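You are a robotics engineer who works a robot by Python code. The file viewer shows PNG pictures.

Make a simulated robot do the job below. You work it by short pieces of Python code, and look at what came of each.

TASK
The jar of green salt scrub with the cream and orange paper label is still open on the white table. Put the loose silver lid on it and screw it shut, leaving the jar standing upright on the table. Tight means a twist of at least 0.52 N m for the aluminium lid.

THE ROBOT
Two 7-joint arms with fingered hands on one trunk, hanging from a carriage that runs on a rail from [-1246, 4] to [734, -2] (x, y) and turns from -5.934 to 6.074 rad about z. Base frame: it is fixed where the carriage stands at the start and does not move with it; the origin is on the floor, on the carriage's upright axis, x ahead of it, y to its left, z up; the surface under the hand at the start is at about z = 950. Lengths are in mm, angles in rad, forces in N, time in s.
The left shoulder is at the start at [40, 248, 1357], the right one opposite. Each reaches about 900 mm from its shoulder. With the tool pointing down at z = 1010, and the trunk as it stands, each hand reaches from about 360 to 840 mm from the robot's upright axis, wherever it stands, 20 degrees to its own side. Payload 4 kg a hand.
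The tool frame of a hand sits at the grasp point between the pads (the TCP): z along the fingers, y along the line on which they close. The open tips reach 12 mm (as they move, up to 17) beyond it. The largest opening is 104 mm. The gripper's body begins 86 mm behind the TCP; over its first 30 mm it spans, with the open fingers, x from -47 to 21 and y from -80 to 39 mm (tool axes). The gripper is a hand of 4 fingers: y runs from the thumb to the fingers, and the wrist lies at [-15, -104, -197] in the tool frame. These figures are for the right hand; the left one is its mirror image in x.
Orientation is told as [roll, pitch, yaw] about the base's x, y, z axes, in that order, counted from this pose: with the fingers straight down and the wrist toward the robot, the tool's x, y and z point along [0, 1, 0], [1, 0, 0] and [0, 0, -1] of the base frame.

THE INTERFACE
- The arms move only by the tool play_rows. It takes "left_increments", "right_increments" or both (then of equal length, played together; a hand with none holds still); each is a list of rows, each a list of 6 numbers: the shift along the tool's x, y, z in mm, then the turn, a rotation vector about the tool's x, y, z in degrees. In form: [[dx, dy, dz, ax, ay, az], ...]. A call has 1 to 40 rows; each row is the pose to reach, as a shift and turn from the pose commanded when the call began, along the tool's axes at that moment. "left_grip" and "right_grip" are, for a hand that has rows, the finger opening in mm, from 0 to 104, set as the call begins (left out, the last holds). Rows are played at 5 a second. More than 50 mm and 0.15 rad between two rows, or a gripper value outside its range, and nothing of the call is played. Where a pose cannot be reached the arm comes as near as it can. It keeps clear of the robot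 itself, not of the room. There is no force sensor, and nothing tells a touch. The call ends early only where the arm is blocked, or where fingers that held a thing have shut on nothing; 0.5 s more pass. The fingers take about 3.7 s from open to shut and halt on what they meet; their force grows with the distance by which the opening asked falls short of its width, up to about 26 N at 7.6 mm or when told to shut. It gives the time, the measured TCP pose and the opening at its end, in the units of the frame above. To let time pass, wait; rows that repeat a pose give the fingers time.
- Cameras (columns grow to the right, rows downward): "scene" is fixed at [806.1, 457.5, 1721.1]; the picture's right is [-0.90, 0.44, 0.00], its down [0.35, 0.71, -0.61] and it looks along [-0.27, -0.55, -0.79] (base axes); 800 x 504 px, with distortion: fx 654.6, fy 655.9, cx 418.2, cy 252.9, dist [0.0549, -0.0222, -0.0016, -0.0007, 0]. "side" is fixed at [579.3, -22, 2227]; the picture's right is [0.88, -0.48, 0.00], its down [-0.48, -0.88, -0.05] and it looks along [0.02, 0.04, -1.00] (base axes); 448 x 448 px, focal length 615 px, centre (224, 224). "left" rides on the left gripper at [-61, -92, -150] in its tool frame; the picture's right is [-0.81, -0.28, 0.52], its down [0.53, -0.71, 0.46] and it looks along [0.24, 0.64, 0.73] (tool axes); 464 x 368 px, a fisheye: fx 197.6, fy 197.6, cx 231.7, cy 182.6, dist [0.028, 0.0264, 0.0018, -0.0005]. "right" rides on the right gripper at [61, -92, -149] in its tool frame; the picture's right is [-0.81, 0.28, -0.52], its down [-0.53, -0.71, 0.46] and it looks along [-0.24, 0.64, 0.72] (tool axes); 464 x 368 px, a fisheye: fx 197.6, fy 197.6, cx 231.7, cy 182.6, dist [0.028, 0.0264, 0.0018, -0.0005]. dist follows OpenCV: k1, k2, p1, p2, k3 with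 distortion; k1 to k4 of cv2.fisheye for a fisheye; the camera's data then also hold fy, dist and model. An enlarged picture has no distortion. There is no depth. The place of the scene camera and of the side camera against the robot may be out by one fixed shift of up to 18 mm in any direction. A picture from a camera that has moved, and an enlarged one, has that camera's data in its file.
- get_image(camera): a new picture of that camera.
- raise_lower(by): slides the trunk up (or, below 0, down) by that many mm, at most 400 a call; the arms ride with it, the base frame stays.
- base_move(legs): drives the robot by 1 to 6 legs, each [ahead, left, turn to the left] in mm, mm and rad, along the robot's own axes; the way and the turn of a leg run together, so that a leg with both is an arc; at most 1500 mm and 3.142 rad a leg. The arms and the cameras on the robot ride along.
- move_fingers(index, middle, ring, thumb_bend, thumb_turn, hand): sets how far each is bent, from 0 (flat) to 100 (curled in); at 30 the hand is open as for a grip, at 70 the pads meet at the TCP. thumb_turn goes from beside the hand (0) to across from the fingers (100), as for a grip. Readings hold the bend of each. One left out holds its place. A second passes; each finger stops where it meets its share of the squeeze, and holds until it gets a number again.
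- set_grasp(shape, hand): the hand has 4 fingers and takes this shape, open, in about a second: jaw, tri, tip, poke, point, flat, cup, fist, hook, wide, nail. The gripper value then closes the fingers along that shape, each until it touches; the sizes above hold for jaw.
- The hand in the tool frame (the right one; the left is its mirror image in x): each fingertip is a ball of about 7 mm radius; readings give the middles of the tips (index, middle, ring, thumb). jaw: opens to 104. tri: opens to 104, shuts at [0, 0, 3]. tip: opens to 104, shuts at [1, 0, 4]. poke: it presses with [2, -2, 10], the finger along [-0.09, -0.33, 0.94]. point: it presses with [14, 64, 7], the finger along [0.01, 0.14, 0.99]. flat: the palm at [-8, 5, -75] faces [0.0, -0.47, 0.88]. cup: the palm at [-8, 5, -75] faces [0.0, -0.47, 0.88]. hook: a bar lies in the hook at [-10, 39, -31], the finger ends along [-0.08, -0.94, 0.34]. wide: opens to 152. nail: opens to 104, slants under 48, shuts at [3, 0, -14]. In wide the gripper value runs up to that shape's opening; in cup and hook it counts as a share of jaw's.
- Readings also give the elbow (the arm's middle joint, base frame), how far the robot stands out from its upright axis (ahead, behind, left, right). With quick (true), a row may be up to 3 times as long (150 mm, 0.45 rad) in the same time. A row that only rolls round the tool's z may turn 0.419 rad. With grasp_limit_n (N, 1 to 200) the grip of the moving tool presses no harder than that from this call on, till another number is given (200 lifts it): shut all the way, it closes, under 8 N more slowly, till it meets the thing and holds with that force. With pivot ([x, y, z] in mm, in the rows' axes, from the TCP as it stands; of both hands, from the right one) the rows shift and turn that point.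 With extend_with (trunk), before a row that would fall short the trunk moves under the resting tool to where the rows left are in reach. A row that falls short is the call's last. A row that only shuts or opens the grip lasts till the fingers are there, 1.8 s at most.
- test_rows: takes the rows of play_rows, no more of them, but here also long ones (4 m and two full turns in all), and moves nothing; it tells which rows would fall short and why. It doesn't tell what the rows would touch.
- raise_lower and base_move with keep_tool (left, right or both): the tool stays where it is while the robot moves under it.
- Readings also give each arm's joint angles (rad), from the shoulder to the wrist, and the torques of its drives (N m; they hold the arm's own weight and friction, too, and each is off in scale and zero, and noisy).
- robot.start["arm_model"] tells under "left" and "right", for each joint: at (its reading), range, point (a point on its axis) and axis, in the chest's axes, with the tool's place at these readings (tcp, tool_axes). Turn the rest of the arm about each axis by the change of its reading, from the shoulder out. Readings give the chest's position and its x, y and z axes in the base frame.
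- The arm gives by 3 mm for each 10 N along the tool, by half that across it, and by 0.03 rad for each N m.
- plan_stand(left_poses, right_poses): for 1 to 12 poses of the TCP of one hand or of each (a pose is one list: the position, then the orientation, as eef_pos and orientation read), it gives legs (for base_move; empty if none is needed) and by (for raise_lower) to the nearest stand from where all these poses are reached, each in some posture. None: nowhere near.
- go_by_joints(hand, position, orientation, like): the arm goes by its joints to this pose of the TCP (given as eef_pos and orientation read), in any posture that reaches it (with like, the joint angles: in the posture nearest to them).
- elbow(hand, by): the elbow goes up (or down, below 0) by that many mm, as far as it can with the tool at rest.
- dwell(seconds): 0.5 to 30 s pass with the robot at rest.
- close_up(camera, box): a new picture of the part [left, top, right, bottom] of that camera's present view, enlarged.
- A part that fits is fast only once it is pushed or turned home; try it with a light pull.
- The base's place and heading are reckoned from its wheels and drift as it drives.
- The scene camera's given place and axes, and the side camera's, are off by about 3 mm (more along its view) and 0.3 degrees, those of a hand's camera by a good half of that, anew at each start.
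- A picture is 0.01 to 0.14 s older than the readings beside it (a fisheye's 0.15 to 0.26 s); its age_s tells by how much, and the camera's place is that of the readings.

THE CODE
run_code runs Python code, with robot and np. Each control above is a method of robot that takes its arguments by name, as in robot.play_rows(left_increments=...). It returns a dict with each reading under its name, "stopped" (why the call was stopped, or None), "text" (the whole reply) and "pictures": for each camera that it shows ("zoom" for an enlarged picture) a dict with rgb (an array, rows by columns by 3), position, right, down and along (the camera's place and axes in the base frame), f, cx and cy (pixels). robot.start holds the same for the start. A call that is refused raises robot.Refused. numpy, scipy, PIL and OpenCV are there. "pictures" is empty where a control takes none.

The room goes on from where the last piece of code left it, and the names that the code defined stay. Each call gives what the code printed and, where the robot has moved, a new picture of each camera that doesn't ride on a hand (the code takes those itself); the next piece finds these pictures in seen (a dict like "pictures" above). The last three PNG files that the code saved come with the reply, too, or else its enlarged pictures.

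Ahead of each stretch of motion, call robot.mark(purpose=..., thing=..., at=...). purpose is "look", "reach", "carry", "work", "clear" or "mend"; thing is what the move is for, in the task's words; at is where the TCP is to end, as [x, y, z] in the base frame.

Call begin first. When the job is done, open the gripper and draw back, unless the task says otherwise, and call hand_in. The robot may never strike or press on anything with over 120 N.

Request:
begin()

```text
The code runs in /workdir/runs/start0.
t: 0.0
left_eef_pos: [579.4, 264.9, 1277.9]
left_orientation: [0.001, -0.001, 0.001]
left_grip_width: 103.7
left_shape: jaw
left_bend: [30.0, 30.0, 30.0, 30.0, 97.0]
left_fingertips: [[-6.1, 58.2, 2.2], [11.5, 59.0, 3.9], [27.3, 60.1, 0.0], [-0.3, -59.0, 2.0]]
left_joint angles: [1.248, 0.929, -0.843, 1.871, 1.04, -1.607, 0.728]
left_joint torques: [17.41, 2.13, 8.65, 0.85, -0.26, 0.39, 0.07]
left_elbow: [247.4, 495.9, 1311.5]
right_eef_pos: [621.7, -135.8, 1241.2]
right_orientation: [-0.001, 0.0, -0.001]
right_grip_width: 103.5
right_shape: jaw
right_bend: [30.0, 30.0, 30.0, 30.0, 97.0]
right_fingertips: [[6.3, 57.6, 3.1], [-11.2, 58.8, 4.5], [-27.4, 58.5, 0.2], [-0.2, -59.3, 2.0]]
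right_joint angles: [1.367, 0.616, -1.096, 1.696, -2.238, 1.564, -2.227]
right_joint torques: [17.39, -0.49, 10.68, 0.88, -0.39, -0.23, -0.17]
right_elbow: [317.7, -412.4, 1314.0]
trunk travel left (down, up): [-559.0, 204.0]
robot x, y, heading: [0.0, -1.0, 0.001]
stands out: [698.0, 94.0, 576.0, 493.0]
chest position: [-0.0, 0.0, 1357.3]
chest axes: [[1.0, 0.0, 0.0], [0.0, 1.0, 0.0], [0.0, 0.0, 1.0]]
at 0 s; pictures: scene, side
```

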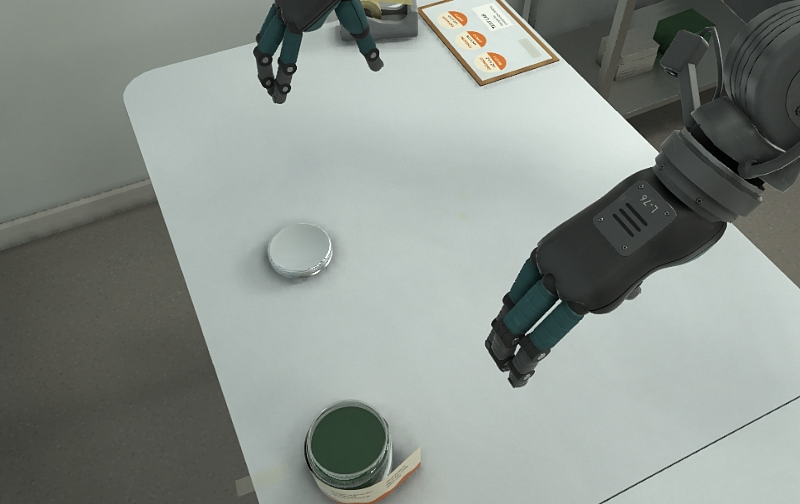

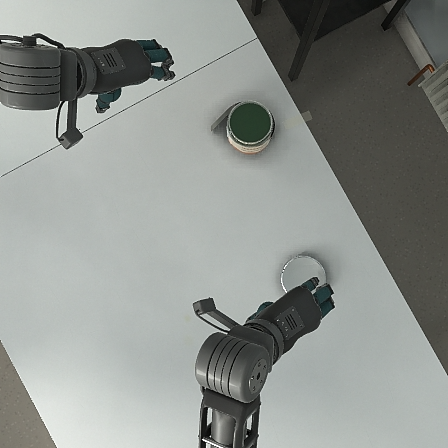

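```python
import json
from PIL import Image
print(robot.start.keys())
print(json.dumps(robot.start['arm_model'], default=str))
for k,v in robot.start['pictures'].items():
    print(k,{a:b for a,b in v.items() if a!='rgb'})
z1=robot.close_up(camera='scene',box=[280,384,440,504])
z2=robot.close_up(camera='scene',box=[240,200,360,300])
z3=robot.close_up(camera='side',box=[200,85,290,175])
for z in (z1,z2,z3):
    print(z['text'])
    for k,v in z['pictures'].items():
        print(k,v['rgb'].shape,{a:b for a,b in v.items() if a!='rgb'})
```

```text
dict_keys(['stopped', 'text', 't', 'left_eef_pos', 'left_orientation', 'left_grip_width', 'left_shape', 'left_bend', 'left_fingertips', 'left_joint angles', 'left_joint torques', 'left_elbow', 'right_eef_pos', 'right_orientation', 'right_grip_width', 'right_shape', 'right_bend', 'right_fingertips', 'right_joint angles', 'right_joint torques', 'right_elbow', 'trunk travel left (down, up)', 'robot x, y, heading', 'stands out', 'chest position', 'chest axes', 'pictures', 'arm_model'])
{"left": {"at": [1.24808, 0.92799, -0.84247, 1.87064, 1.04039, -1.6071, 0.7278], "range": [[-1.15192, 2.96706], [-0.40143, 2.56563], [-2.56563, 2.56563], [0.03491, 2.51327], [-2.86234, 2.86234], [-2.00713, 2.00713], [-3.00197, 3.00197]], "point": [[40.0, 176.5, 0.0], [40.0, 248.3, 0.0], [95.3, 326.2, -18.5], [248.4, 494.2, -48.1], [336.8, 439.0, 4.2], [474.3, 280.4, 118.5], [507.4, 280.3, 74.6]], "axis": [[0.0, -1.0, 0.0], [0.3171, 0.0, 0.9484], [-0.5685, -0.8004, 0.1901], [0.2687, -0.3991, -0.8767], [-0.575, 0.6638, -0.4783], [-0.5307, -0.7475, -0.3994], [-0.6014, 0.0, 0.7989]], "slides": [false, false, false, false, false, false, false], "tcp": [578.6, 265.3, -78.8], "tool_axes": [[-0.001, 1.0, -0.0008], [1.0, 0.001, -0.0005], [-0.0005, -0.0008, -1.0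]]}, "right": {"at": [1.36677, 0.61628, -1.09572, 1.69559, -2.23751, 1.56347, -2.22774], "range": [[-1.15192, 2.96706], [-0.40143, 2.56563], [-2.56563, 2.56563], [0.03491, 2.51327], [-2.86234, 2.86234], [-2.00713, 2.00713], [-3.00197, 3.00197]], "point": [[40.0, -176.5, 0.0], [40.0, -248.3, 0.0], [117.8, -304.5, -16.1], [317.6, -413.5, -43.1], [399.6, -339.2, -6.1], [517.2, -149.9, 80.3], [550.3, -149.9, 36.4]], "axis": [[0.0, -1.0, 0.0], [-0.2027, 0.0, -0.9792], [0.7991, -0.5779, -0.1654], [-0.0787, -0.3733, 0.9244], [0.4919, 0.792, 0.3617], [-0.6327, 0.6105, -0.4764], [0.6017, 0.0004, -0.7987]], "slides": [false, false, false, false, false, false, false], "tcp": [621.6, -134.9, -116.9], "tool_axes": [[-0.0005, 1.0, 0.0002], [1.0, 0.0005, -0.0001], [-0.0001, 0.0002, -1.0]]}}
scene {'position': array([ 806.1,  457.5, 1721.1]), 'right': array([-0.8964,  0.4433,  0.    ]), 'down': array([ 0.3513,  0.7103, -0.61  ]), 'along': array([-0.2704, -0.5468, -0.7924]), 'f': 654.6, 'cx': 418.2, 'cy': 252.9, 'fy': 655.9, 'dist': array([ 0.0549, -0.0222, -0.0016, -0.0007,  0.    ]), 'model': 'radial', 'age_s': 0.072}
right {'position': array([ 530.6,  -73.7, 1389.4]), 'right': array([ 0.275 , -0.8103,  0.5174]), 'down': array([-0.7137, -0.5328, -0.4549]), 'along': array([ 0.6443, -0.2442, -0.7248]), 'f': 197.6, 'cx': 231.7, 'cy': 182.6, 'fy': 197.6, 'dist': array([ 0.028 ,  0.0264,  0.0018, -0.0005]), 'model': 'fisheye', 'age_s': 0.171}
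left {'position': array([ 486.5,  203.8, 1428.1]), 'right': array([-0.2744, -0.8103, -0.5178]), 'down': array([-0.7136,  0.5325, -0.4551]), 'along': array([ 0.6445,  0.2447, -0.7244]), 'f': 197.6, 'cx': 231.7, 'cy': 182.6, 'fy': 197.6, 'dist': array([ 0.028 ,  0.0264,  0.0018, -0.0005]), 'model': 'fisheye', 'age_s': 0.203}
side {'position': array([ 579.3,  -22. , 2227. ]), 'right': array([ 0.8762, -0.4819,  0.    ]), 'down': array([-0.4814, -0.8752, -0.0486]), 'along': array([ 0.0234,  0.0426, -0.9988]), 'f': 615.4, 'cx': 224.0, 'cy': 224.0, 'age_s': 0.104}
4.26 times; it has an f, cx and cy of its own
zoom (506, 800, 3) {'position': array([ 806.1,  457.5, 1721.1]), 'right': array([-0.8964,  0.4433,  0.    ]), 'down': array([ 0.3513,  0.7103, -0.61  ]), 'along': array([-0.2704, -0.5468, -0.7924]), 'f': 2786.1, 'cx': 646.4, 'cy': -555.2, 'age_s': 0.072}
5.07 times; it has an f, cx and cy of its own
zoom (506, 800, 3) {'position': array([ 806.1,  457.5, 1721.1]), 'right': array([-0.8964,  0.4433,  0.    ]), 'down': array([ 0.3513,  0.7103, -0.61  ]), 'along': array([-0.2704, -0.5468, -0.7924]), 'f': 3318.9, 'cx': 996.9, 'cy': 267.3, 'age_s': 0.072}
4.98 times; it has an f, cx and cy of its own
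zoom (448, 448, 3) {'position': array([ 579.3,  -22. , 2227. ]), 'right': array([ 0.8762, -0.4819,  0.    ]), 'down': array([-0.4814, -0.8752, -0.0486]), 'along': array([ 0.0234,  0.0426, -0.9988]), 'f': 3063.5, 'cx': 119.5, 'cy': 691.9, 'age_s': 0.104}
at 0 s; pictures: 002_zoom.png, 003_zoom.png, 004_zoom.png
```

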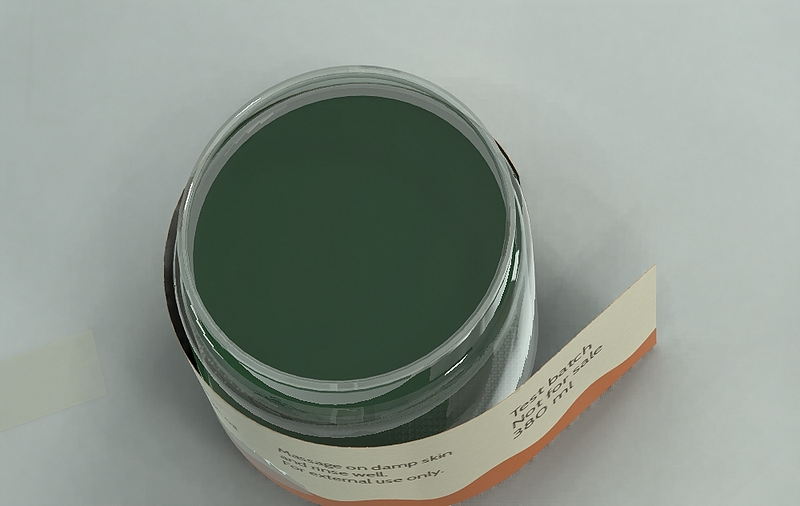

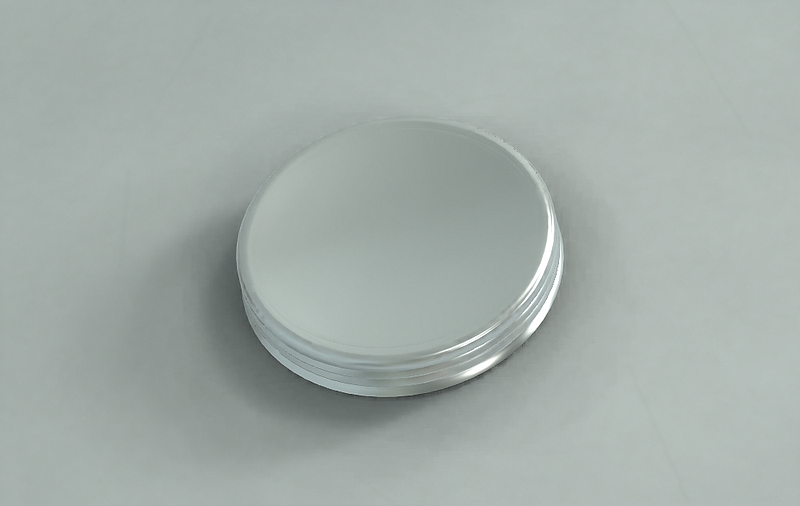

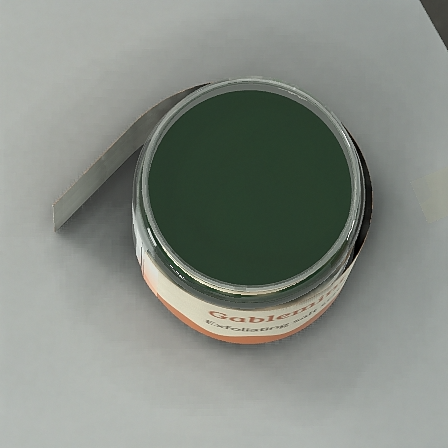

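```python
z4=robot.close_up(camera='side',box=[265,235,345,315])
L0=robot.get_image(camera='left')['pictures']['left']
R0=robot.get_image(camera='right')['pictures']['right']
def save(p,name,s=1):
    a=p['rgb'] if isinstance(p,dict) else p
    im=Image.fromarray(np.asarray(a).astype(np.uint8))
    if s!=1: im=im.resize((int(im.width*s),int(im.height*s)),Image.LANCZOS)
    im.save(name)
save(z4['pictures']['zoom'],'a.png',2);save(L0,'b.png',2);save(R0,'c.png',2)
```

```text
at 0 s; pictures: a.png, b.png, c.png
```

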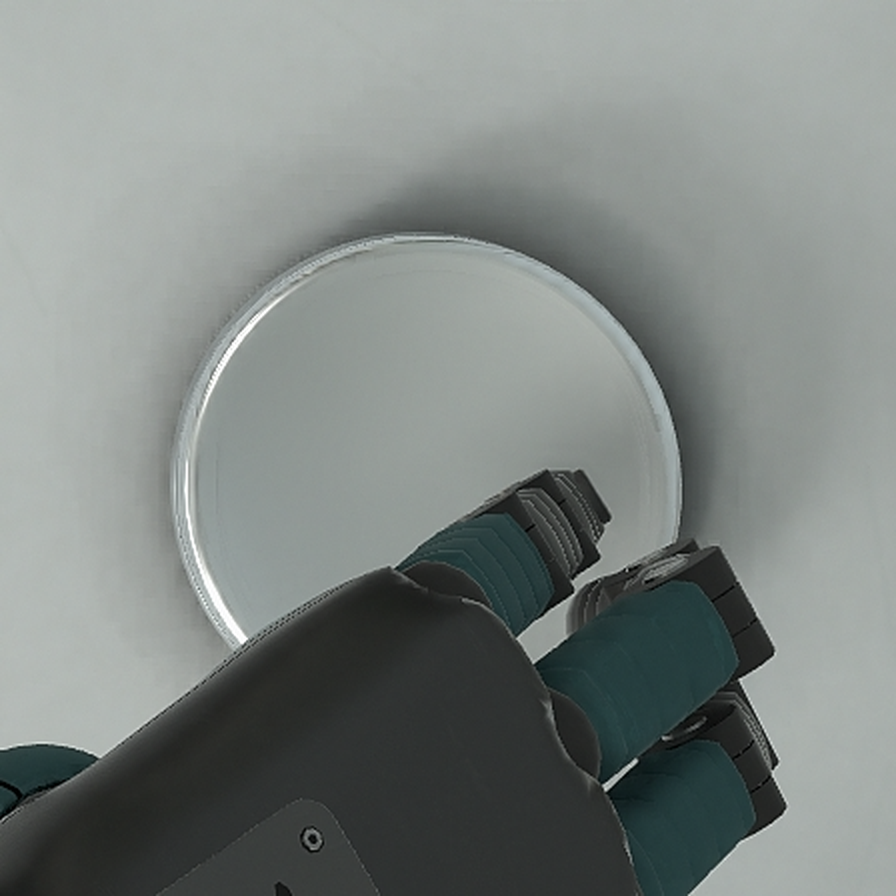

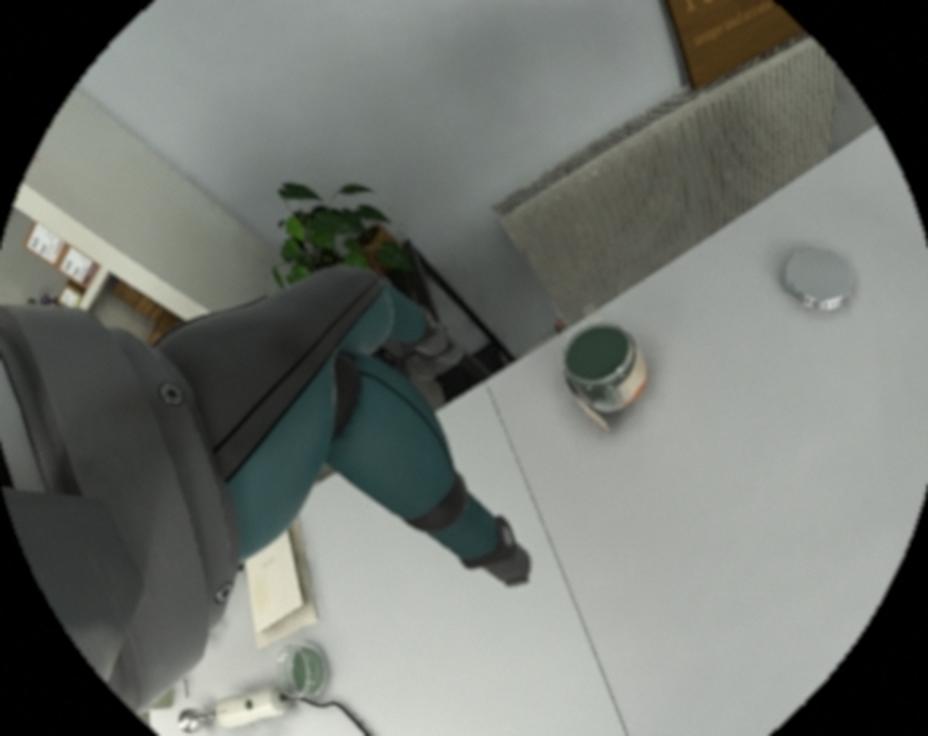

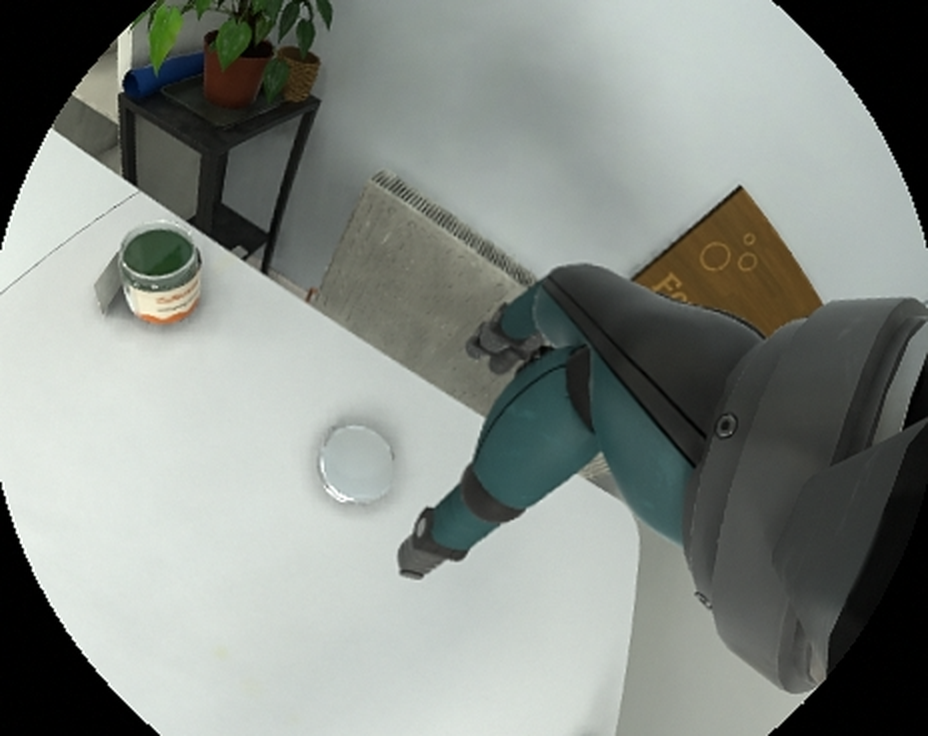

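```python
rj=robot.close_up(camera='right',box=[40,100,120,175])['pictures']['zoom']
rl=robot.close_up(camera='right',box=[145,200,215,265])['pictures']['zoom']
lj=robot.close_up(camera='left',box=[265,150,340,222])['pictures']['zoom']
ll=robot.close_up(camera='left',box=[375,108,445,170])['pictures']['zoom']
for v in (rj,rl,lj,ll): print(v['rgb'].shape,{a:b for a,b in v.items() if a!='rgb'})
save(rj,'a.png',2);save(rl,'b.png',2);save(lj,'c.png',2)
```

```text
(464, 464, 3) {'position': array([ 530.6,  -73.7, 1389.4]), 'right': array([ 0.275 , -0.8103,  0.5174]), 'down': array([-0.7137, -0.5328, -0.4549]), 'along': array([ 0.6443, -0.2442, -0.7248]), 'f': 575.7, 'cx': 824.2, 'cy': 421.6, 'age_s': 0.171}
(464, 464, 3) {'position': array([ 530.6,  -73.7, 1389.4]), 'right': array([ 0.275 , -0.8103,  0.5174]), 'down': array([-0.7137, -0.5328, -0.4549]), 'along': array([ 0.6443, -0.2442, -0.7248]), 'f': 1137.4, 'cx': 560.6, 'cy': -85.0, 'age_s': 0.171}
(464, 464, 3) {'position': array([ 486.5,  203.8, 1428.1]), 'right': array([-0.2744, -0.8103, -0.5178]), 'down': array([-0.7136,  0.5325, -0.4551]), 'along': array([ 0.6445,  0.2447, -0.7244]), 'f': 1053.1, 'cx': -179.3, 'cy': 211.4, 'age_s': 0.203}
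(464, 464, 3) {'position': array([ 486.5,  203.8, 1428.1]), 'right': array([-0.2744, -0.8103, -0.5178]), 'down': array([-0.7136,  0.5325, -0.4551]), 'along': array([ 0.6445,  0.2447, -0.7244]), 'f': 537.1, 'cx': -462.8, 'cy': 414.2, 'age_s': 0.203}
at 0 s; pictures: a.png, b.png, c.png
```

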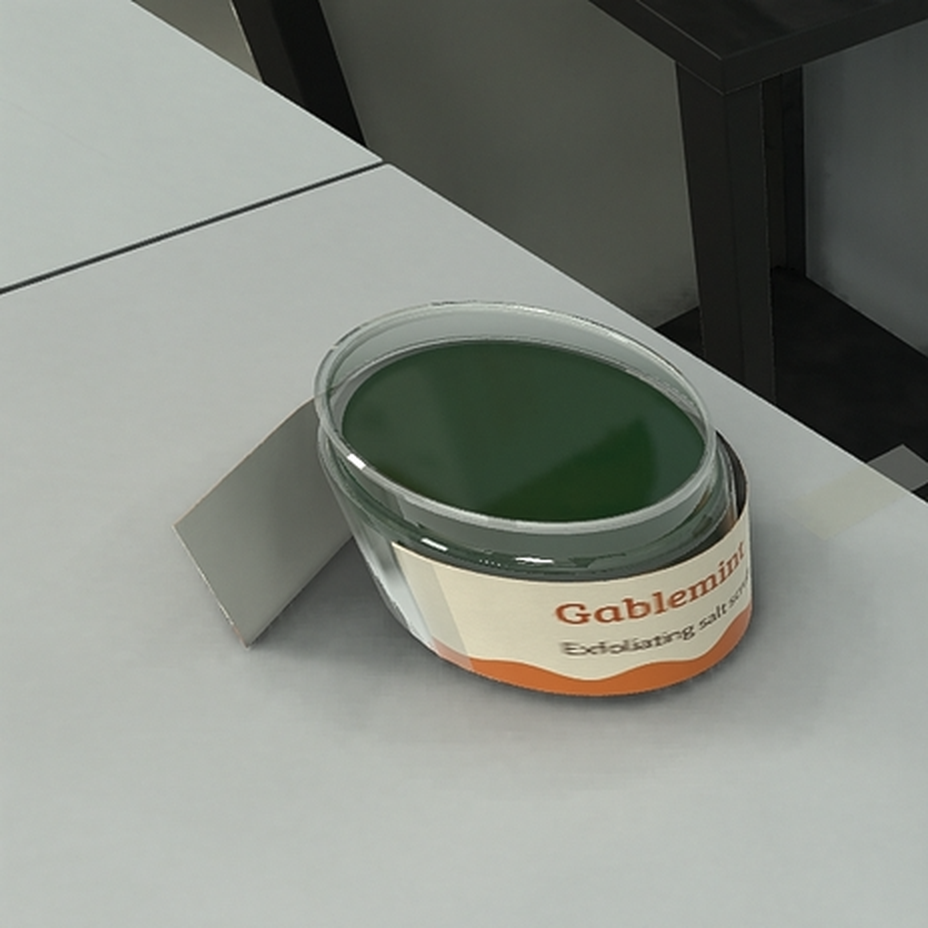

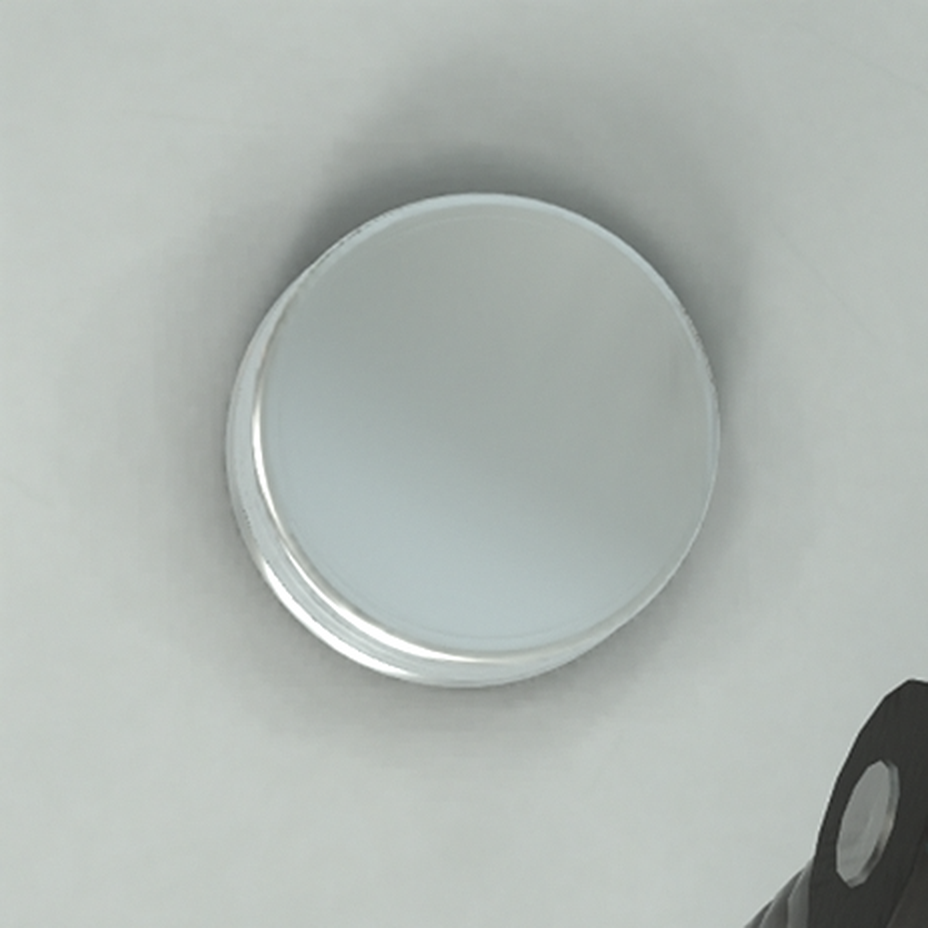

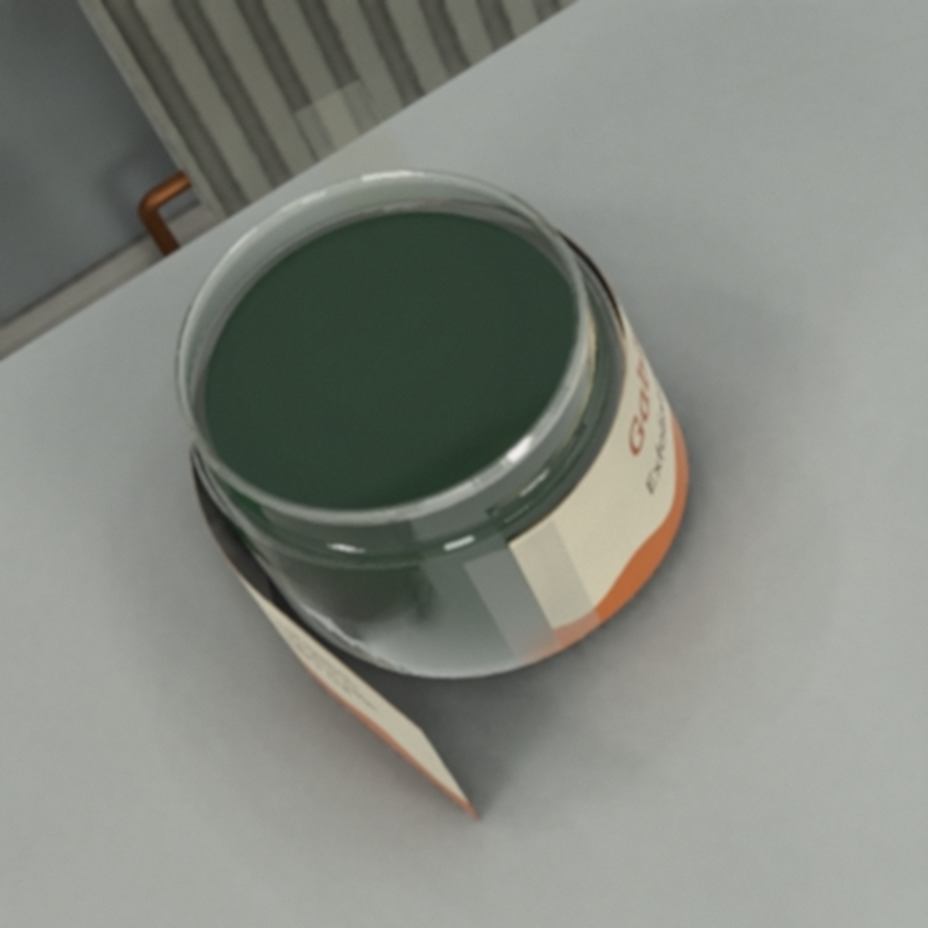

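```python
import cv2
from scipy.optimize import least_squares
from scipy.spatial.transform import Rotation as Rot
def ray(p,uv):
    uv=np.atleast_2d(np.array(uv,float))
    if p.get('model')=='fisheye':
        K=np.array([[p['f'],0,p['cx']],[0,p['fy'],p['cy']],[0,0,1]])
        n=cv2.fisheye.undistortPoints(uv[:,None,:],K,np.array(p['dist'],float))[:,0]
    elif p.get('model')=='radial':
        K=np.array([[p['f'],0,p['cx']],[0,p['fy'],p['cy']],[0,0,1]])
        n=cv2.undistortPoints(uv[:,None,:],K,np.array(p['dist'],float))[:,0]
    else:
        n=(uv-[p['cx'],p['cy']])/p['f']
    d=n[:,:1]*p['right']+n[:,1:]*p['down']+p['along']
    return d/np.linalg.norm(d,axis=1)[:,None]
def onz(p,uv,z,sh=0):
    d=ray(p,uv);o=p['position']+sh
    return o+d*((z-o[2])/d[:,2])[:,None]
def proj(p,P,sh=0):
    P=np.atleast_2d(P)-p['position']-sh
    c=np.stack([P@p['right'],P@p['down'],P@p['along']],1)
    if p.get('model')=='fisheye':
        K=np.array([[p['f'],0,p['cx']],[0,p['fy'],p['cy']],[0,0,1]])
        return cv2.fisheye.projectPoints(c[:,None,:],np.zeros(3),np.zeros(3),K,np.array(p['dist'],float))[0][:,0]
    if p.get('model')=='radial':
        K=np.array([[p['f'],0,p['cx']],[0,p['fy'],p['cy']],[0,0,1]])
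        return cv2.projectPoints(c[:,None,:],np.zeros(3),np.zeros(3),K,np.array(p['dist'],float))[0][:,0]
    return c[:,:2]/c[:,2:]*p['f']+[p['cx'],p['cy']]
def tri(obs):
    A=np.zeros((3,3));b=np.zeros(3);L=[]
    for p,uv in obs:
        d=ray(p,uv)[0];M=np.eye(3)-np.outer(d,d);A+=M;b+=M@p['position'];L.append((M,p['position']))
    X=np.linalg.solve(A,b)
    return X,[round(float(np.linalg.norm(M@(X-o))),1) for M,o in L]
def circ(P):
    A=np.c_[2*P[:,:2],np.ones(len(P))];s=np.linalg.lstsq(A,(P[:,:2]**2).sum(1),rcond=None)[0]
    r=np.sqrt(s[2]+s[0]**2+s[1]**2)
    return np.round([s[0],s[1],r,np.std(np.linalg.norm(P[:,:2]-s[:2],axis=1))],1)
sj=z1['pictures']['zoom'];sl=z2['pictures']['zoom'];tj=z3['pictures']['zoom'];tl=z4['pictures']['zoom']
rim={'rj':(rj,np.array([(314,393),(345,337),(400,309),(470,301),(560,315),(640,350),(700,403),(717,452),(690,503),(640,525),(570,532),(480,522),(400,492),(340,447)])/2),
'lj':(lj,np.array([(176,370),(200,288),(260,221),(330,183),(410,170),(490,187),(560,240),(592,320),(575,400),(520,463),(440,507),(350,524),(270,510),(205,459)])/2),
'sj':(sj,np.array([(360,66),(280,82),(215,140),(180,220),(187,300),(240,367),(330,392),(420,372),(490,305),(518,220),(497,140),(440,86)])),
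'tj':(tj,np.array([(250,77),(180,103),(142,180),(170,258),(250,292),(330,259),(361,185),(330,109)]))}
for z in (1010,1020,1030,1040):
    print(z,{k:circ(onz(p,uv,z)).tolist() for k,(p,uv) in rim.items()})
lid={'rl':(rl,np.array([(480,193),(600,226),(685,310),(720,430),(690,540),(600,635),(490,660),(380,633),(290,550),(254,430),(283,310),(370,222)])/2),
'sl':(sl,np.array([(410,117),(320,140),(262,190),(241,255),(280,330),(380,361),(480,333),(540,270),(555,220),(530,165),(480,130)])),
'tl':(tl,np.array([(425,233),(290,272),(200,370),(170,490),(195,595),(560,270),(650,365),(682,490)])/2)}
for z in (950,960,970,980):
    print(z,{k:circ(onz(p,uv,z)).tolist() for k,(p,uv) in lid.items()})
print('flap top',tri([(rj,(174/2,526/2)),(lj,(421/2,730/2))]),tri([(sj,(656,264)),(tj,(52,204))]))
print('flap bot',tri([(rj,(247/2,648/2)),(lj,(479/2,820/2))]),tri([(sj,(657,342)),(tj,(56,233))]))
print('label start top',tri([(rj,(393/2,543/2)),(lj,(510/2,544/2))]))
print('tape',tri([(rj,(835/2,541/2)),(lj,(405/2,168/2))]))
```

```text
1010 {'rj': [761.1, 191.7, 45.2, 1.1], 'lj': [758.5, 176.9, 45.2, 0.5], 'sj': [749.9, 165.2, 45.0, 0.5], 'tj': [752.3, 183.0, 43.8, 0.2]}
1020 {'rj': [755.0, 184.7, 44.0, 1.1], 'lj': [752.0, 177.5, 44.1, 0.5], 'sj': [750.7, 169.3, 44.4, 0.5], 'tj': [750.9, 181.3, 43.4, 0.2]}
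1030 {'rj': [748.9, 177.7, 42.8, 1.1], 'lj': [745.5, 178.2, 43.1, 0.5], 'sj': [751.5, 173.4, 43.7, 0.5], 'tj': [749.5, 179.6, 43.1, 0.2]}
1040 {'rj': [742.8, 170.7, 41.6, 1.1], 'lj': [739.0, 178.8, 42.0, 0.5], 'sj': [752.3, 177.5, 43.1, 0.5], 'tj': [748.0, 177.9, 42.7, 0.2]}
950 {'rl': [702.6, -145.0, 46.0, 0.2], 'sl': [696.5, -163.8, 45.7, 0.3], 'tl': [698.1, -145.5, 47.2, 0.1]}
960 {'rl': [698.7, -143.4, 44.9, 0.2], 'sl': [697.9, -155.8, 45.1, 0.3], 'tl': [697.1, -144.5, 46.9, 0.1]}
970 {'rl': [694.8, -141.8, 43.9, 0.2], 'sl': [699.4, -147.7, 44.5, 0.3], 'tl': [696.2, -143.6, 46.5, 0.1]}
980 {'rl': [690.9, -140.2, 42.9, 0.2], 'sl': [700.8, -139.6, 43.9, 0.3], 'tl': [695.3, -142.6, 46.1, 0.1]}
flap top (array([ 678.43969214,  213.66461381, 1002.76397921]), [1.8, 1.8]) (array([ 680.13616613,  213.10950365, 1012.62272613]), [2.1, 2.1])
flap bot (array([678.43379798, 214.80697372, 945.83677615]), [1.6, 1.6]) (array([680.05574595, 212.99417355, 954.67953811]), [1.7, 1.7])
label start top (array([ 701.09807389,  178.32361916, 1009.52592105]), [1.6, 1.6])
tape (array([827.57045524, 140.47075135, 951.58330942]), [8.1, 8.1])
at 0 s; pictures: none, as the robot has not moved
```

```python
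h1=robot.close_up(camera='scene',box=[440,130,780,400])['pictures']['zoom']
h2=robot.close_up(camera='scene',box=[230,0,410,115])['pictures']['zoom']
h3=robot.close_up(camera='side',box=[0,0,190,190])['pictures']['zoom']
h4=robot.close_up(camera='side',box=[180,260,350,430])['pictures']['zoom']
R00=np.array([[0,1,0],[1,0,0],[0,0,-1.]]).T
def Rof(o): return Rot.from_euler('xyz',o).as_matrix()@R00
def oof(R): return Rot.from_matrix(R@R00.T).as_euler('xyz')
def pose(r,h): return np.array(r[h+'_eef_pos'],float),Rof(r[h+'_orientation'])
def tips(r,h):
    p,R=pose(r,h);return p+np.array(r[h+'_fingertips'])@R.T
def draw(p,pts,name,s=1,col=(255,0,0),sh=0,rad=2):
    im=cv2.resize(np.ascontiguousarray(p['rgb']).astype(np.uint8),None,fx=s,fy=s,interpolation=cv2.INTER_CUBIC)
    for u in proj(p,pts,sh):
        if np.all(np.abs(u)<5000): cv2.circle(im,(int(round((u[0])*s)),int(round((u[1])*s))),rad,col,-1)
    if name: Image.fromarray(im).save(name)
    return im
T=np.r_[tips(robot.start,'left'),tips(robot.start,'right')]
draw(h1,T,'a.png',1.5);draw(h2,T,'b.png',1.5)
Image.fromarray(np.hstack([draw(h3,T,None,2),draw(h4,T,None,2)])).save('c.png')
print(onz(L0,[(152,338),(120,355),(140,300)],950))
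```

```text
[[ 517.55317295  835.42163879  950.        ]
 [ 466.9190669  1069.96164573  950.        ]
 [ 667.24390028  881.34808848  950.        ]]
at 0 s; pictures: a.png, b.png, c.png
```

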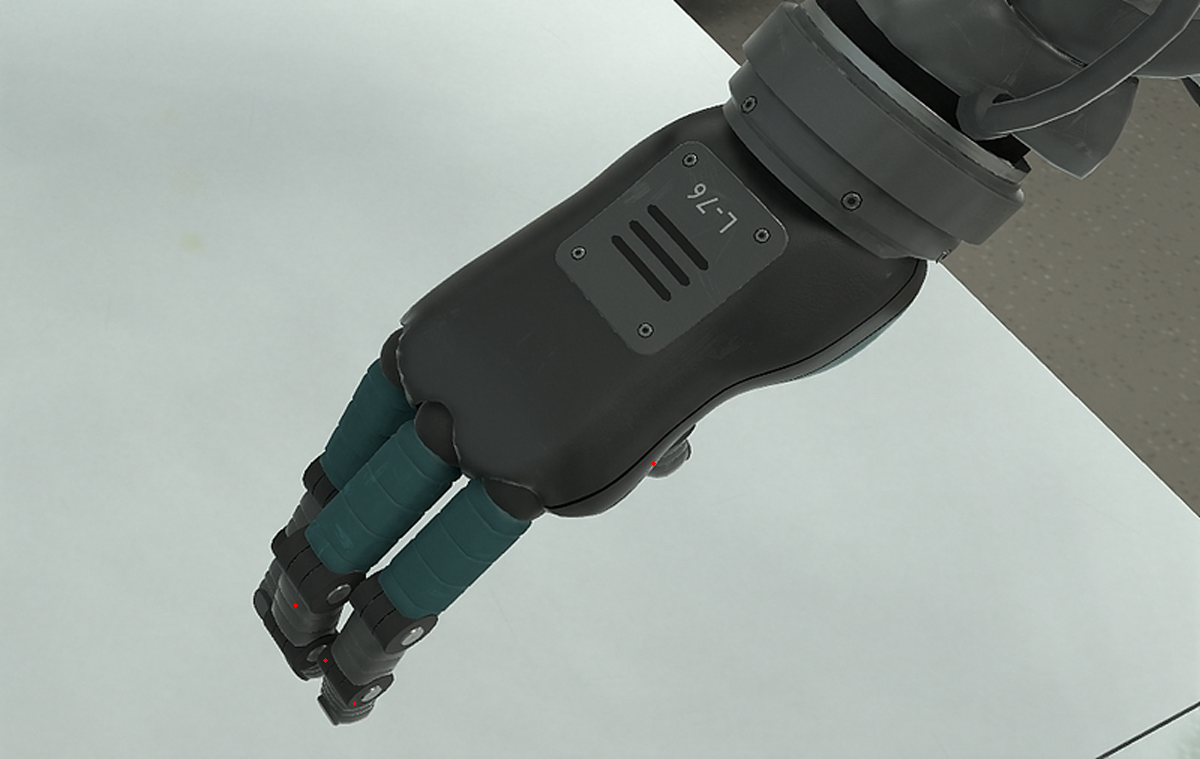

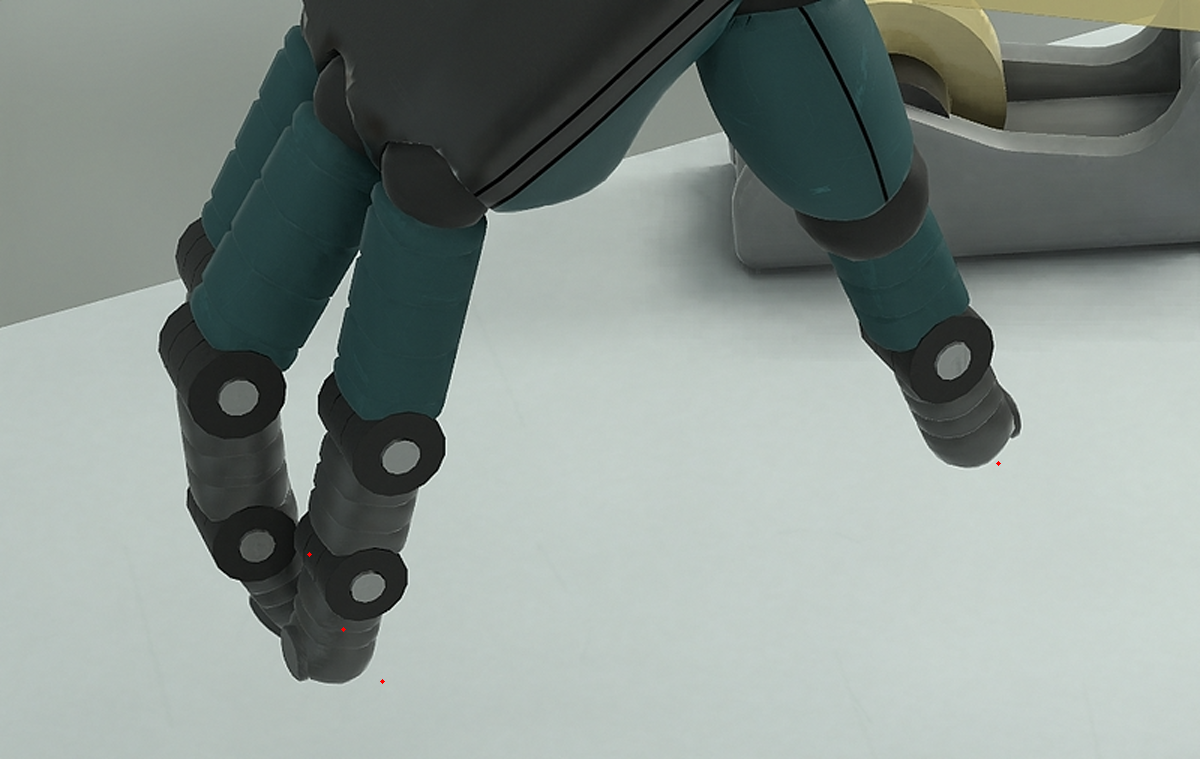

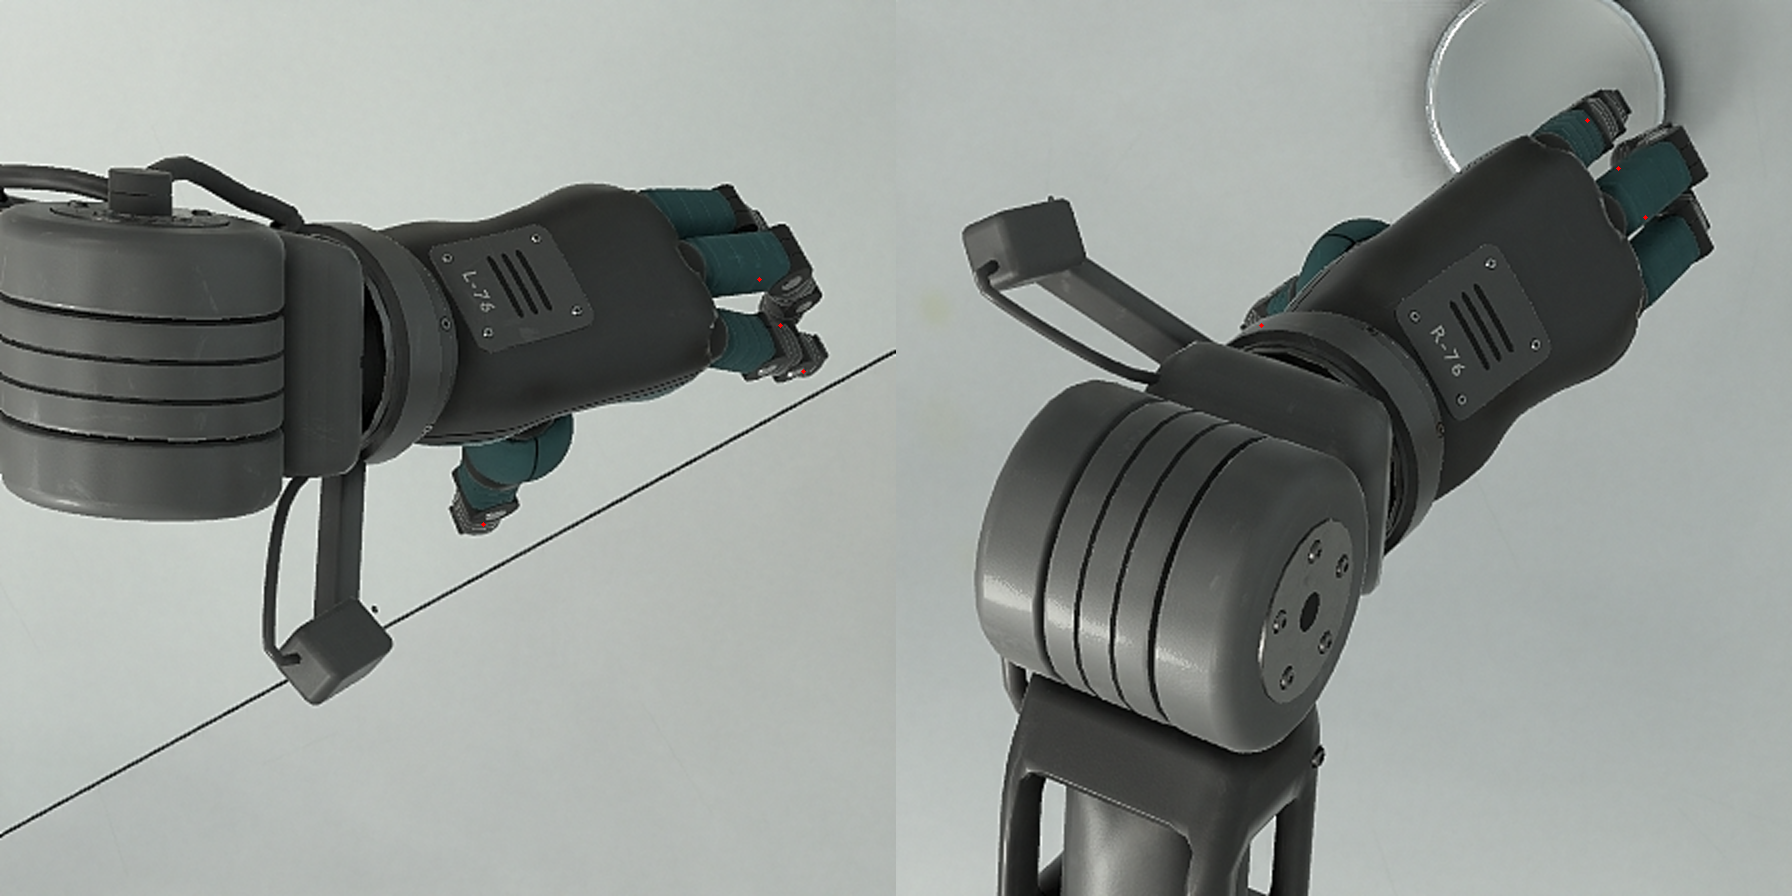

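```python
CAM={'scene':0,'side':1,'left':2,'right':3}
def adj(p,cam,x):
    i=CAM[cam];q=dict(p)
    B=np.stack([p['right'],p['down'],p['along']],1)
    dp=B@x[3+6*i:6+6*i]
    if i<2: dp=dp+x[:3]
    B2=B@Rot.from_rotvec(np.radians(x[6+6*i:9+6*i])).as_matrix()
    q['position']=p['position']+dp;q['right'],q['down'],q['along']=B2.T
    return q
def rres(p,uv,X):
    d=ray(p,uv)[0];v=X-p['position'];return v-d*(v@d)
camof={'r':'right','l':'left','s':'scene','t':'side'}
pL,RL=pose(robot.start,'left');pR,RR=pose(robot.start,'right')
TL=tips(robot.start,'left');TR=tips(robot.start,'right')
a=np.array
free=[[('right',rj,a([174,526])/2),('left',lj,a([421,730])/2),('scene',sj,(656,264)),('side',tj,(52,204))],
[('right',rj,a([247,648])/2),('left',lj,a([479,820])/2),('scene',sj,(657,342)),('side',tj,(56,233))],
[('right',rj,a([393,543])/2),('left',lj,a([510,544])/2)],
[('right',rj,a([385,162])/2),('side',robot.start['pictures']['side'],(257.5,38.5)),('left',L0,a([487,381])/2)]]
known=[('scene',h2,a([335,645])/1.5,TR[0]),('scene',h2,a([968,420])/1.5,TR[3]),('scene',h1,a([350,700])/1.5,TL[2]),('scene',h1,a([668,456])/1.5,TL[3]),('side',h3,a([473,515])/2,TL[3])]
# screws (left-tool coordinates)
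scr=[((690,160),(488,332),(1415-896,316)),((762,236),(447,258),(1462-896,399)),((578,253),(577,310),(1491-896,263)),((645,330),(536,238),(1536-896,344))]
def F(x):
    r=[x[:3]/10]
    for i in range(4):
        s=1 if i<2 else .55
        r+=[x[3+6*i:6+6*i]/(s*a([2,2,3.5])),x[6+6*i:9+6*i]/(s*.2)]
    y=x[27:]
    for k,(p,uv) in rim.items():
        P=onz(adj(p,camof[k[0]],x),uv,y[2]);r.append((np.linalg.norm(P[:,:2]-y[:2],axis=1)-y[3])/1.0)
    for k,(p,uv) in lid.items():
        P=onz(adj(p,camof[k[0]],x),uv,y[6]-(8 if k=='tl' else 0));r.append((np.linalg.norm(P[:,:2]-y[4:6],axis=1)-(y[8] if k=='tl' else y[7]))/0.8)
    for j,o in enumerate(free):
        for c,p,uv in o: r.append(rres(adj(p,c,x),uv,y[9+3*j:12+3*j])/(0.5 if j<3 else 2))
    for c,p,uv,X in known: r.append(rres(adj(p,c,x),uv,X)/1.2)
    for j,(u1,u2,u3) in enumerate(scr):
        t=y[21+3*j:24+3*j]
        r.append(rres(adj(h1,'scene',x),a(u1)/1.5,pL+RL@t)/.7);r.append(rres(adj(h3,'side',x),a(u2)/2,pL+RL@t)/.7);r.append(rres(adj(h4,'side',x),a(u3)/2,pR+RR@(t*[-1,1,1]))/1.5)
    return np.concatenate(r)
x0=np.r_[np.zeros(27),748,178,1030,43,696,-143,966,45,46,678,214,1003,678,214,946,701,178,1009,830,330,950,np.tile([10,0,-120],4)]
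s=least_squares(F,x0);X=s.x
np.set_printoptions(precision=2,suppress=True,linewidth=160)
sd=np.sqrt(np.diag(np.linalg.inv(s.jac.T@s.jac)))
print(s.cost,X[:3]);print(X[3:27].reshape(4,6));print(X[27:36],sd[27:36]);print(X[36:].reshape(-1,3))
def ontoolx(p,uv,pp,R,xv):
    d=R.T@ray(p,uv)[0];o=R.T@(p['position']-pp);return o+d*(xv-o[0])/d[0]
H2=adj(h2,'scene',X)
for n,uv,xv in [('iMCP',(432,175),12),('iPIP',(401,456),16),('iDIP',(368,587),14),('itip',(335,645),6.3),('mMCP',(365,100),-11),('mPIP',(238,397),-3),('mDIP',(257,546),-4),('tIP',(953,360),9),('tMCP',(862,195),3),('tbase',(780,20),3),('ttip',(968,420),0)]:
    print(n,ontoolx(H2,a(uv)/1.5,pR,RR,xv))
```

```text
26.254959353857263 [ -3.33  -3.17 -14.35]
[[ 0.45 -0.87  1.44  0.09  0.14 -0.01]
 [ 0.35 -0.79  2.36  0.15  0.    0.2 ]
 [ 0.57 -1.91  1.09  0.13  0.06 -0.08]
 [ 0.04  0.53 -1.56 -0.04  0.    0.02]]
[ 746.23  176.07 1033.07   42.6   694.14 -142.31  968.21   44.     46.01] [0.87 0.64 1.55 0.2  0.86 1.15 2.   0.24 0.38]
[[ 677.08  211.27 1007.97]
 [ 676.95  211.68  952.23]
 [ 699.64  176.27 1014.24]
 [ 855.35  334.8   954.95]
 [   0.29  -23.31 -134.95]
 [  24.44  -23.31 -134.61]
 [   0.21    1.4  -116.55]
 [  24.3     1.23 -116.24]]
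iMCP [ 12.    31.04 -79.74]
iPIP [ 16.    44.43 -35.68]
iDIP [ 14.    53.18 -11.67]
itip [ 6.3  58.77  3.75]
mMCP [-11.    33.61 -79.92]
mPIP [ -3.    64.05 -40.61]
mDIP [ -4.    65.95 -11.61]
tIP [  9.   -52.97 -18.23]
tMCP [  3.   -41.26 -49.65]
tbase [  3.   -29.94 -83.96]
ttip [  0.   -58.7    1.64]
at 0 s; pictures: none, as the robot has not moved
```

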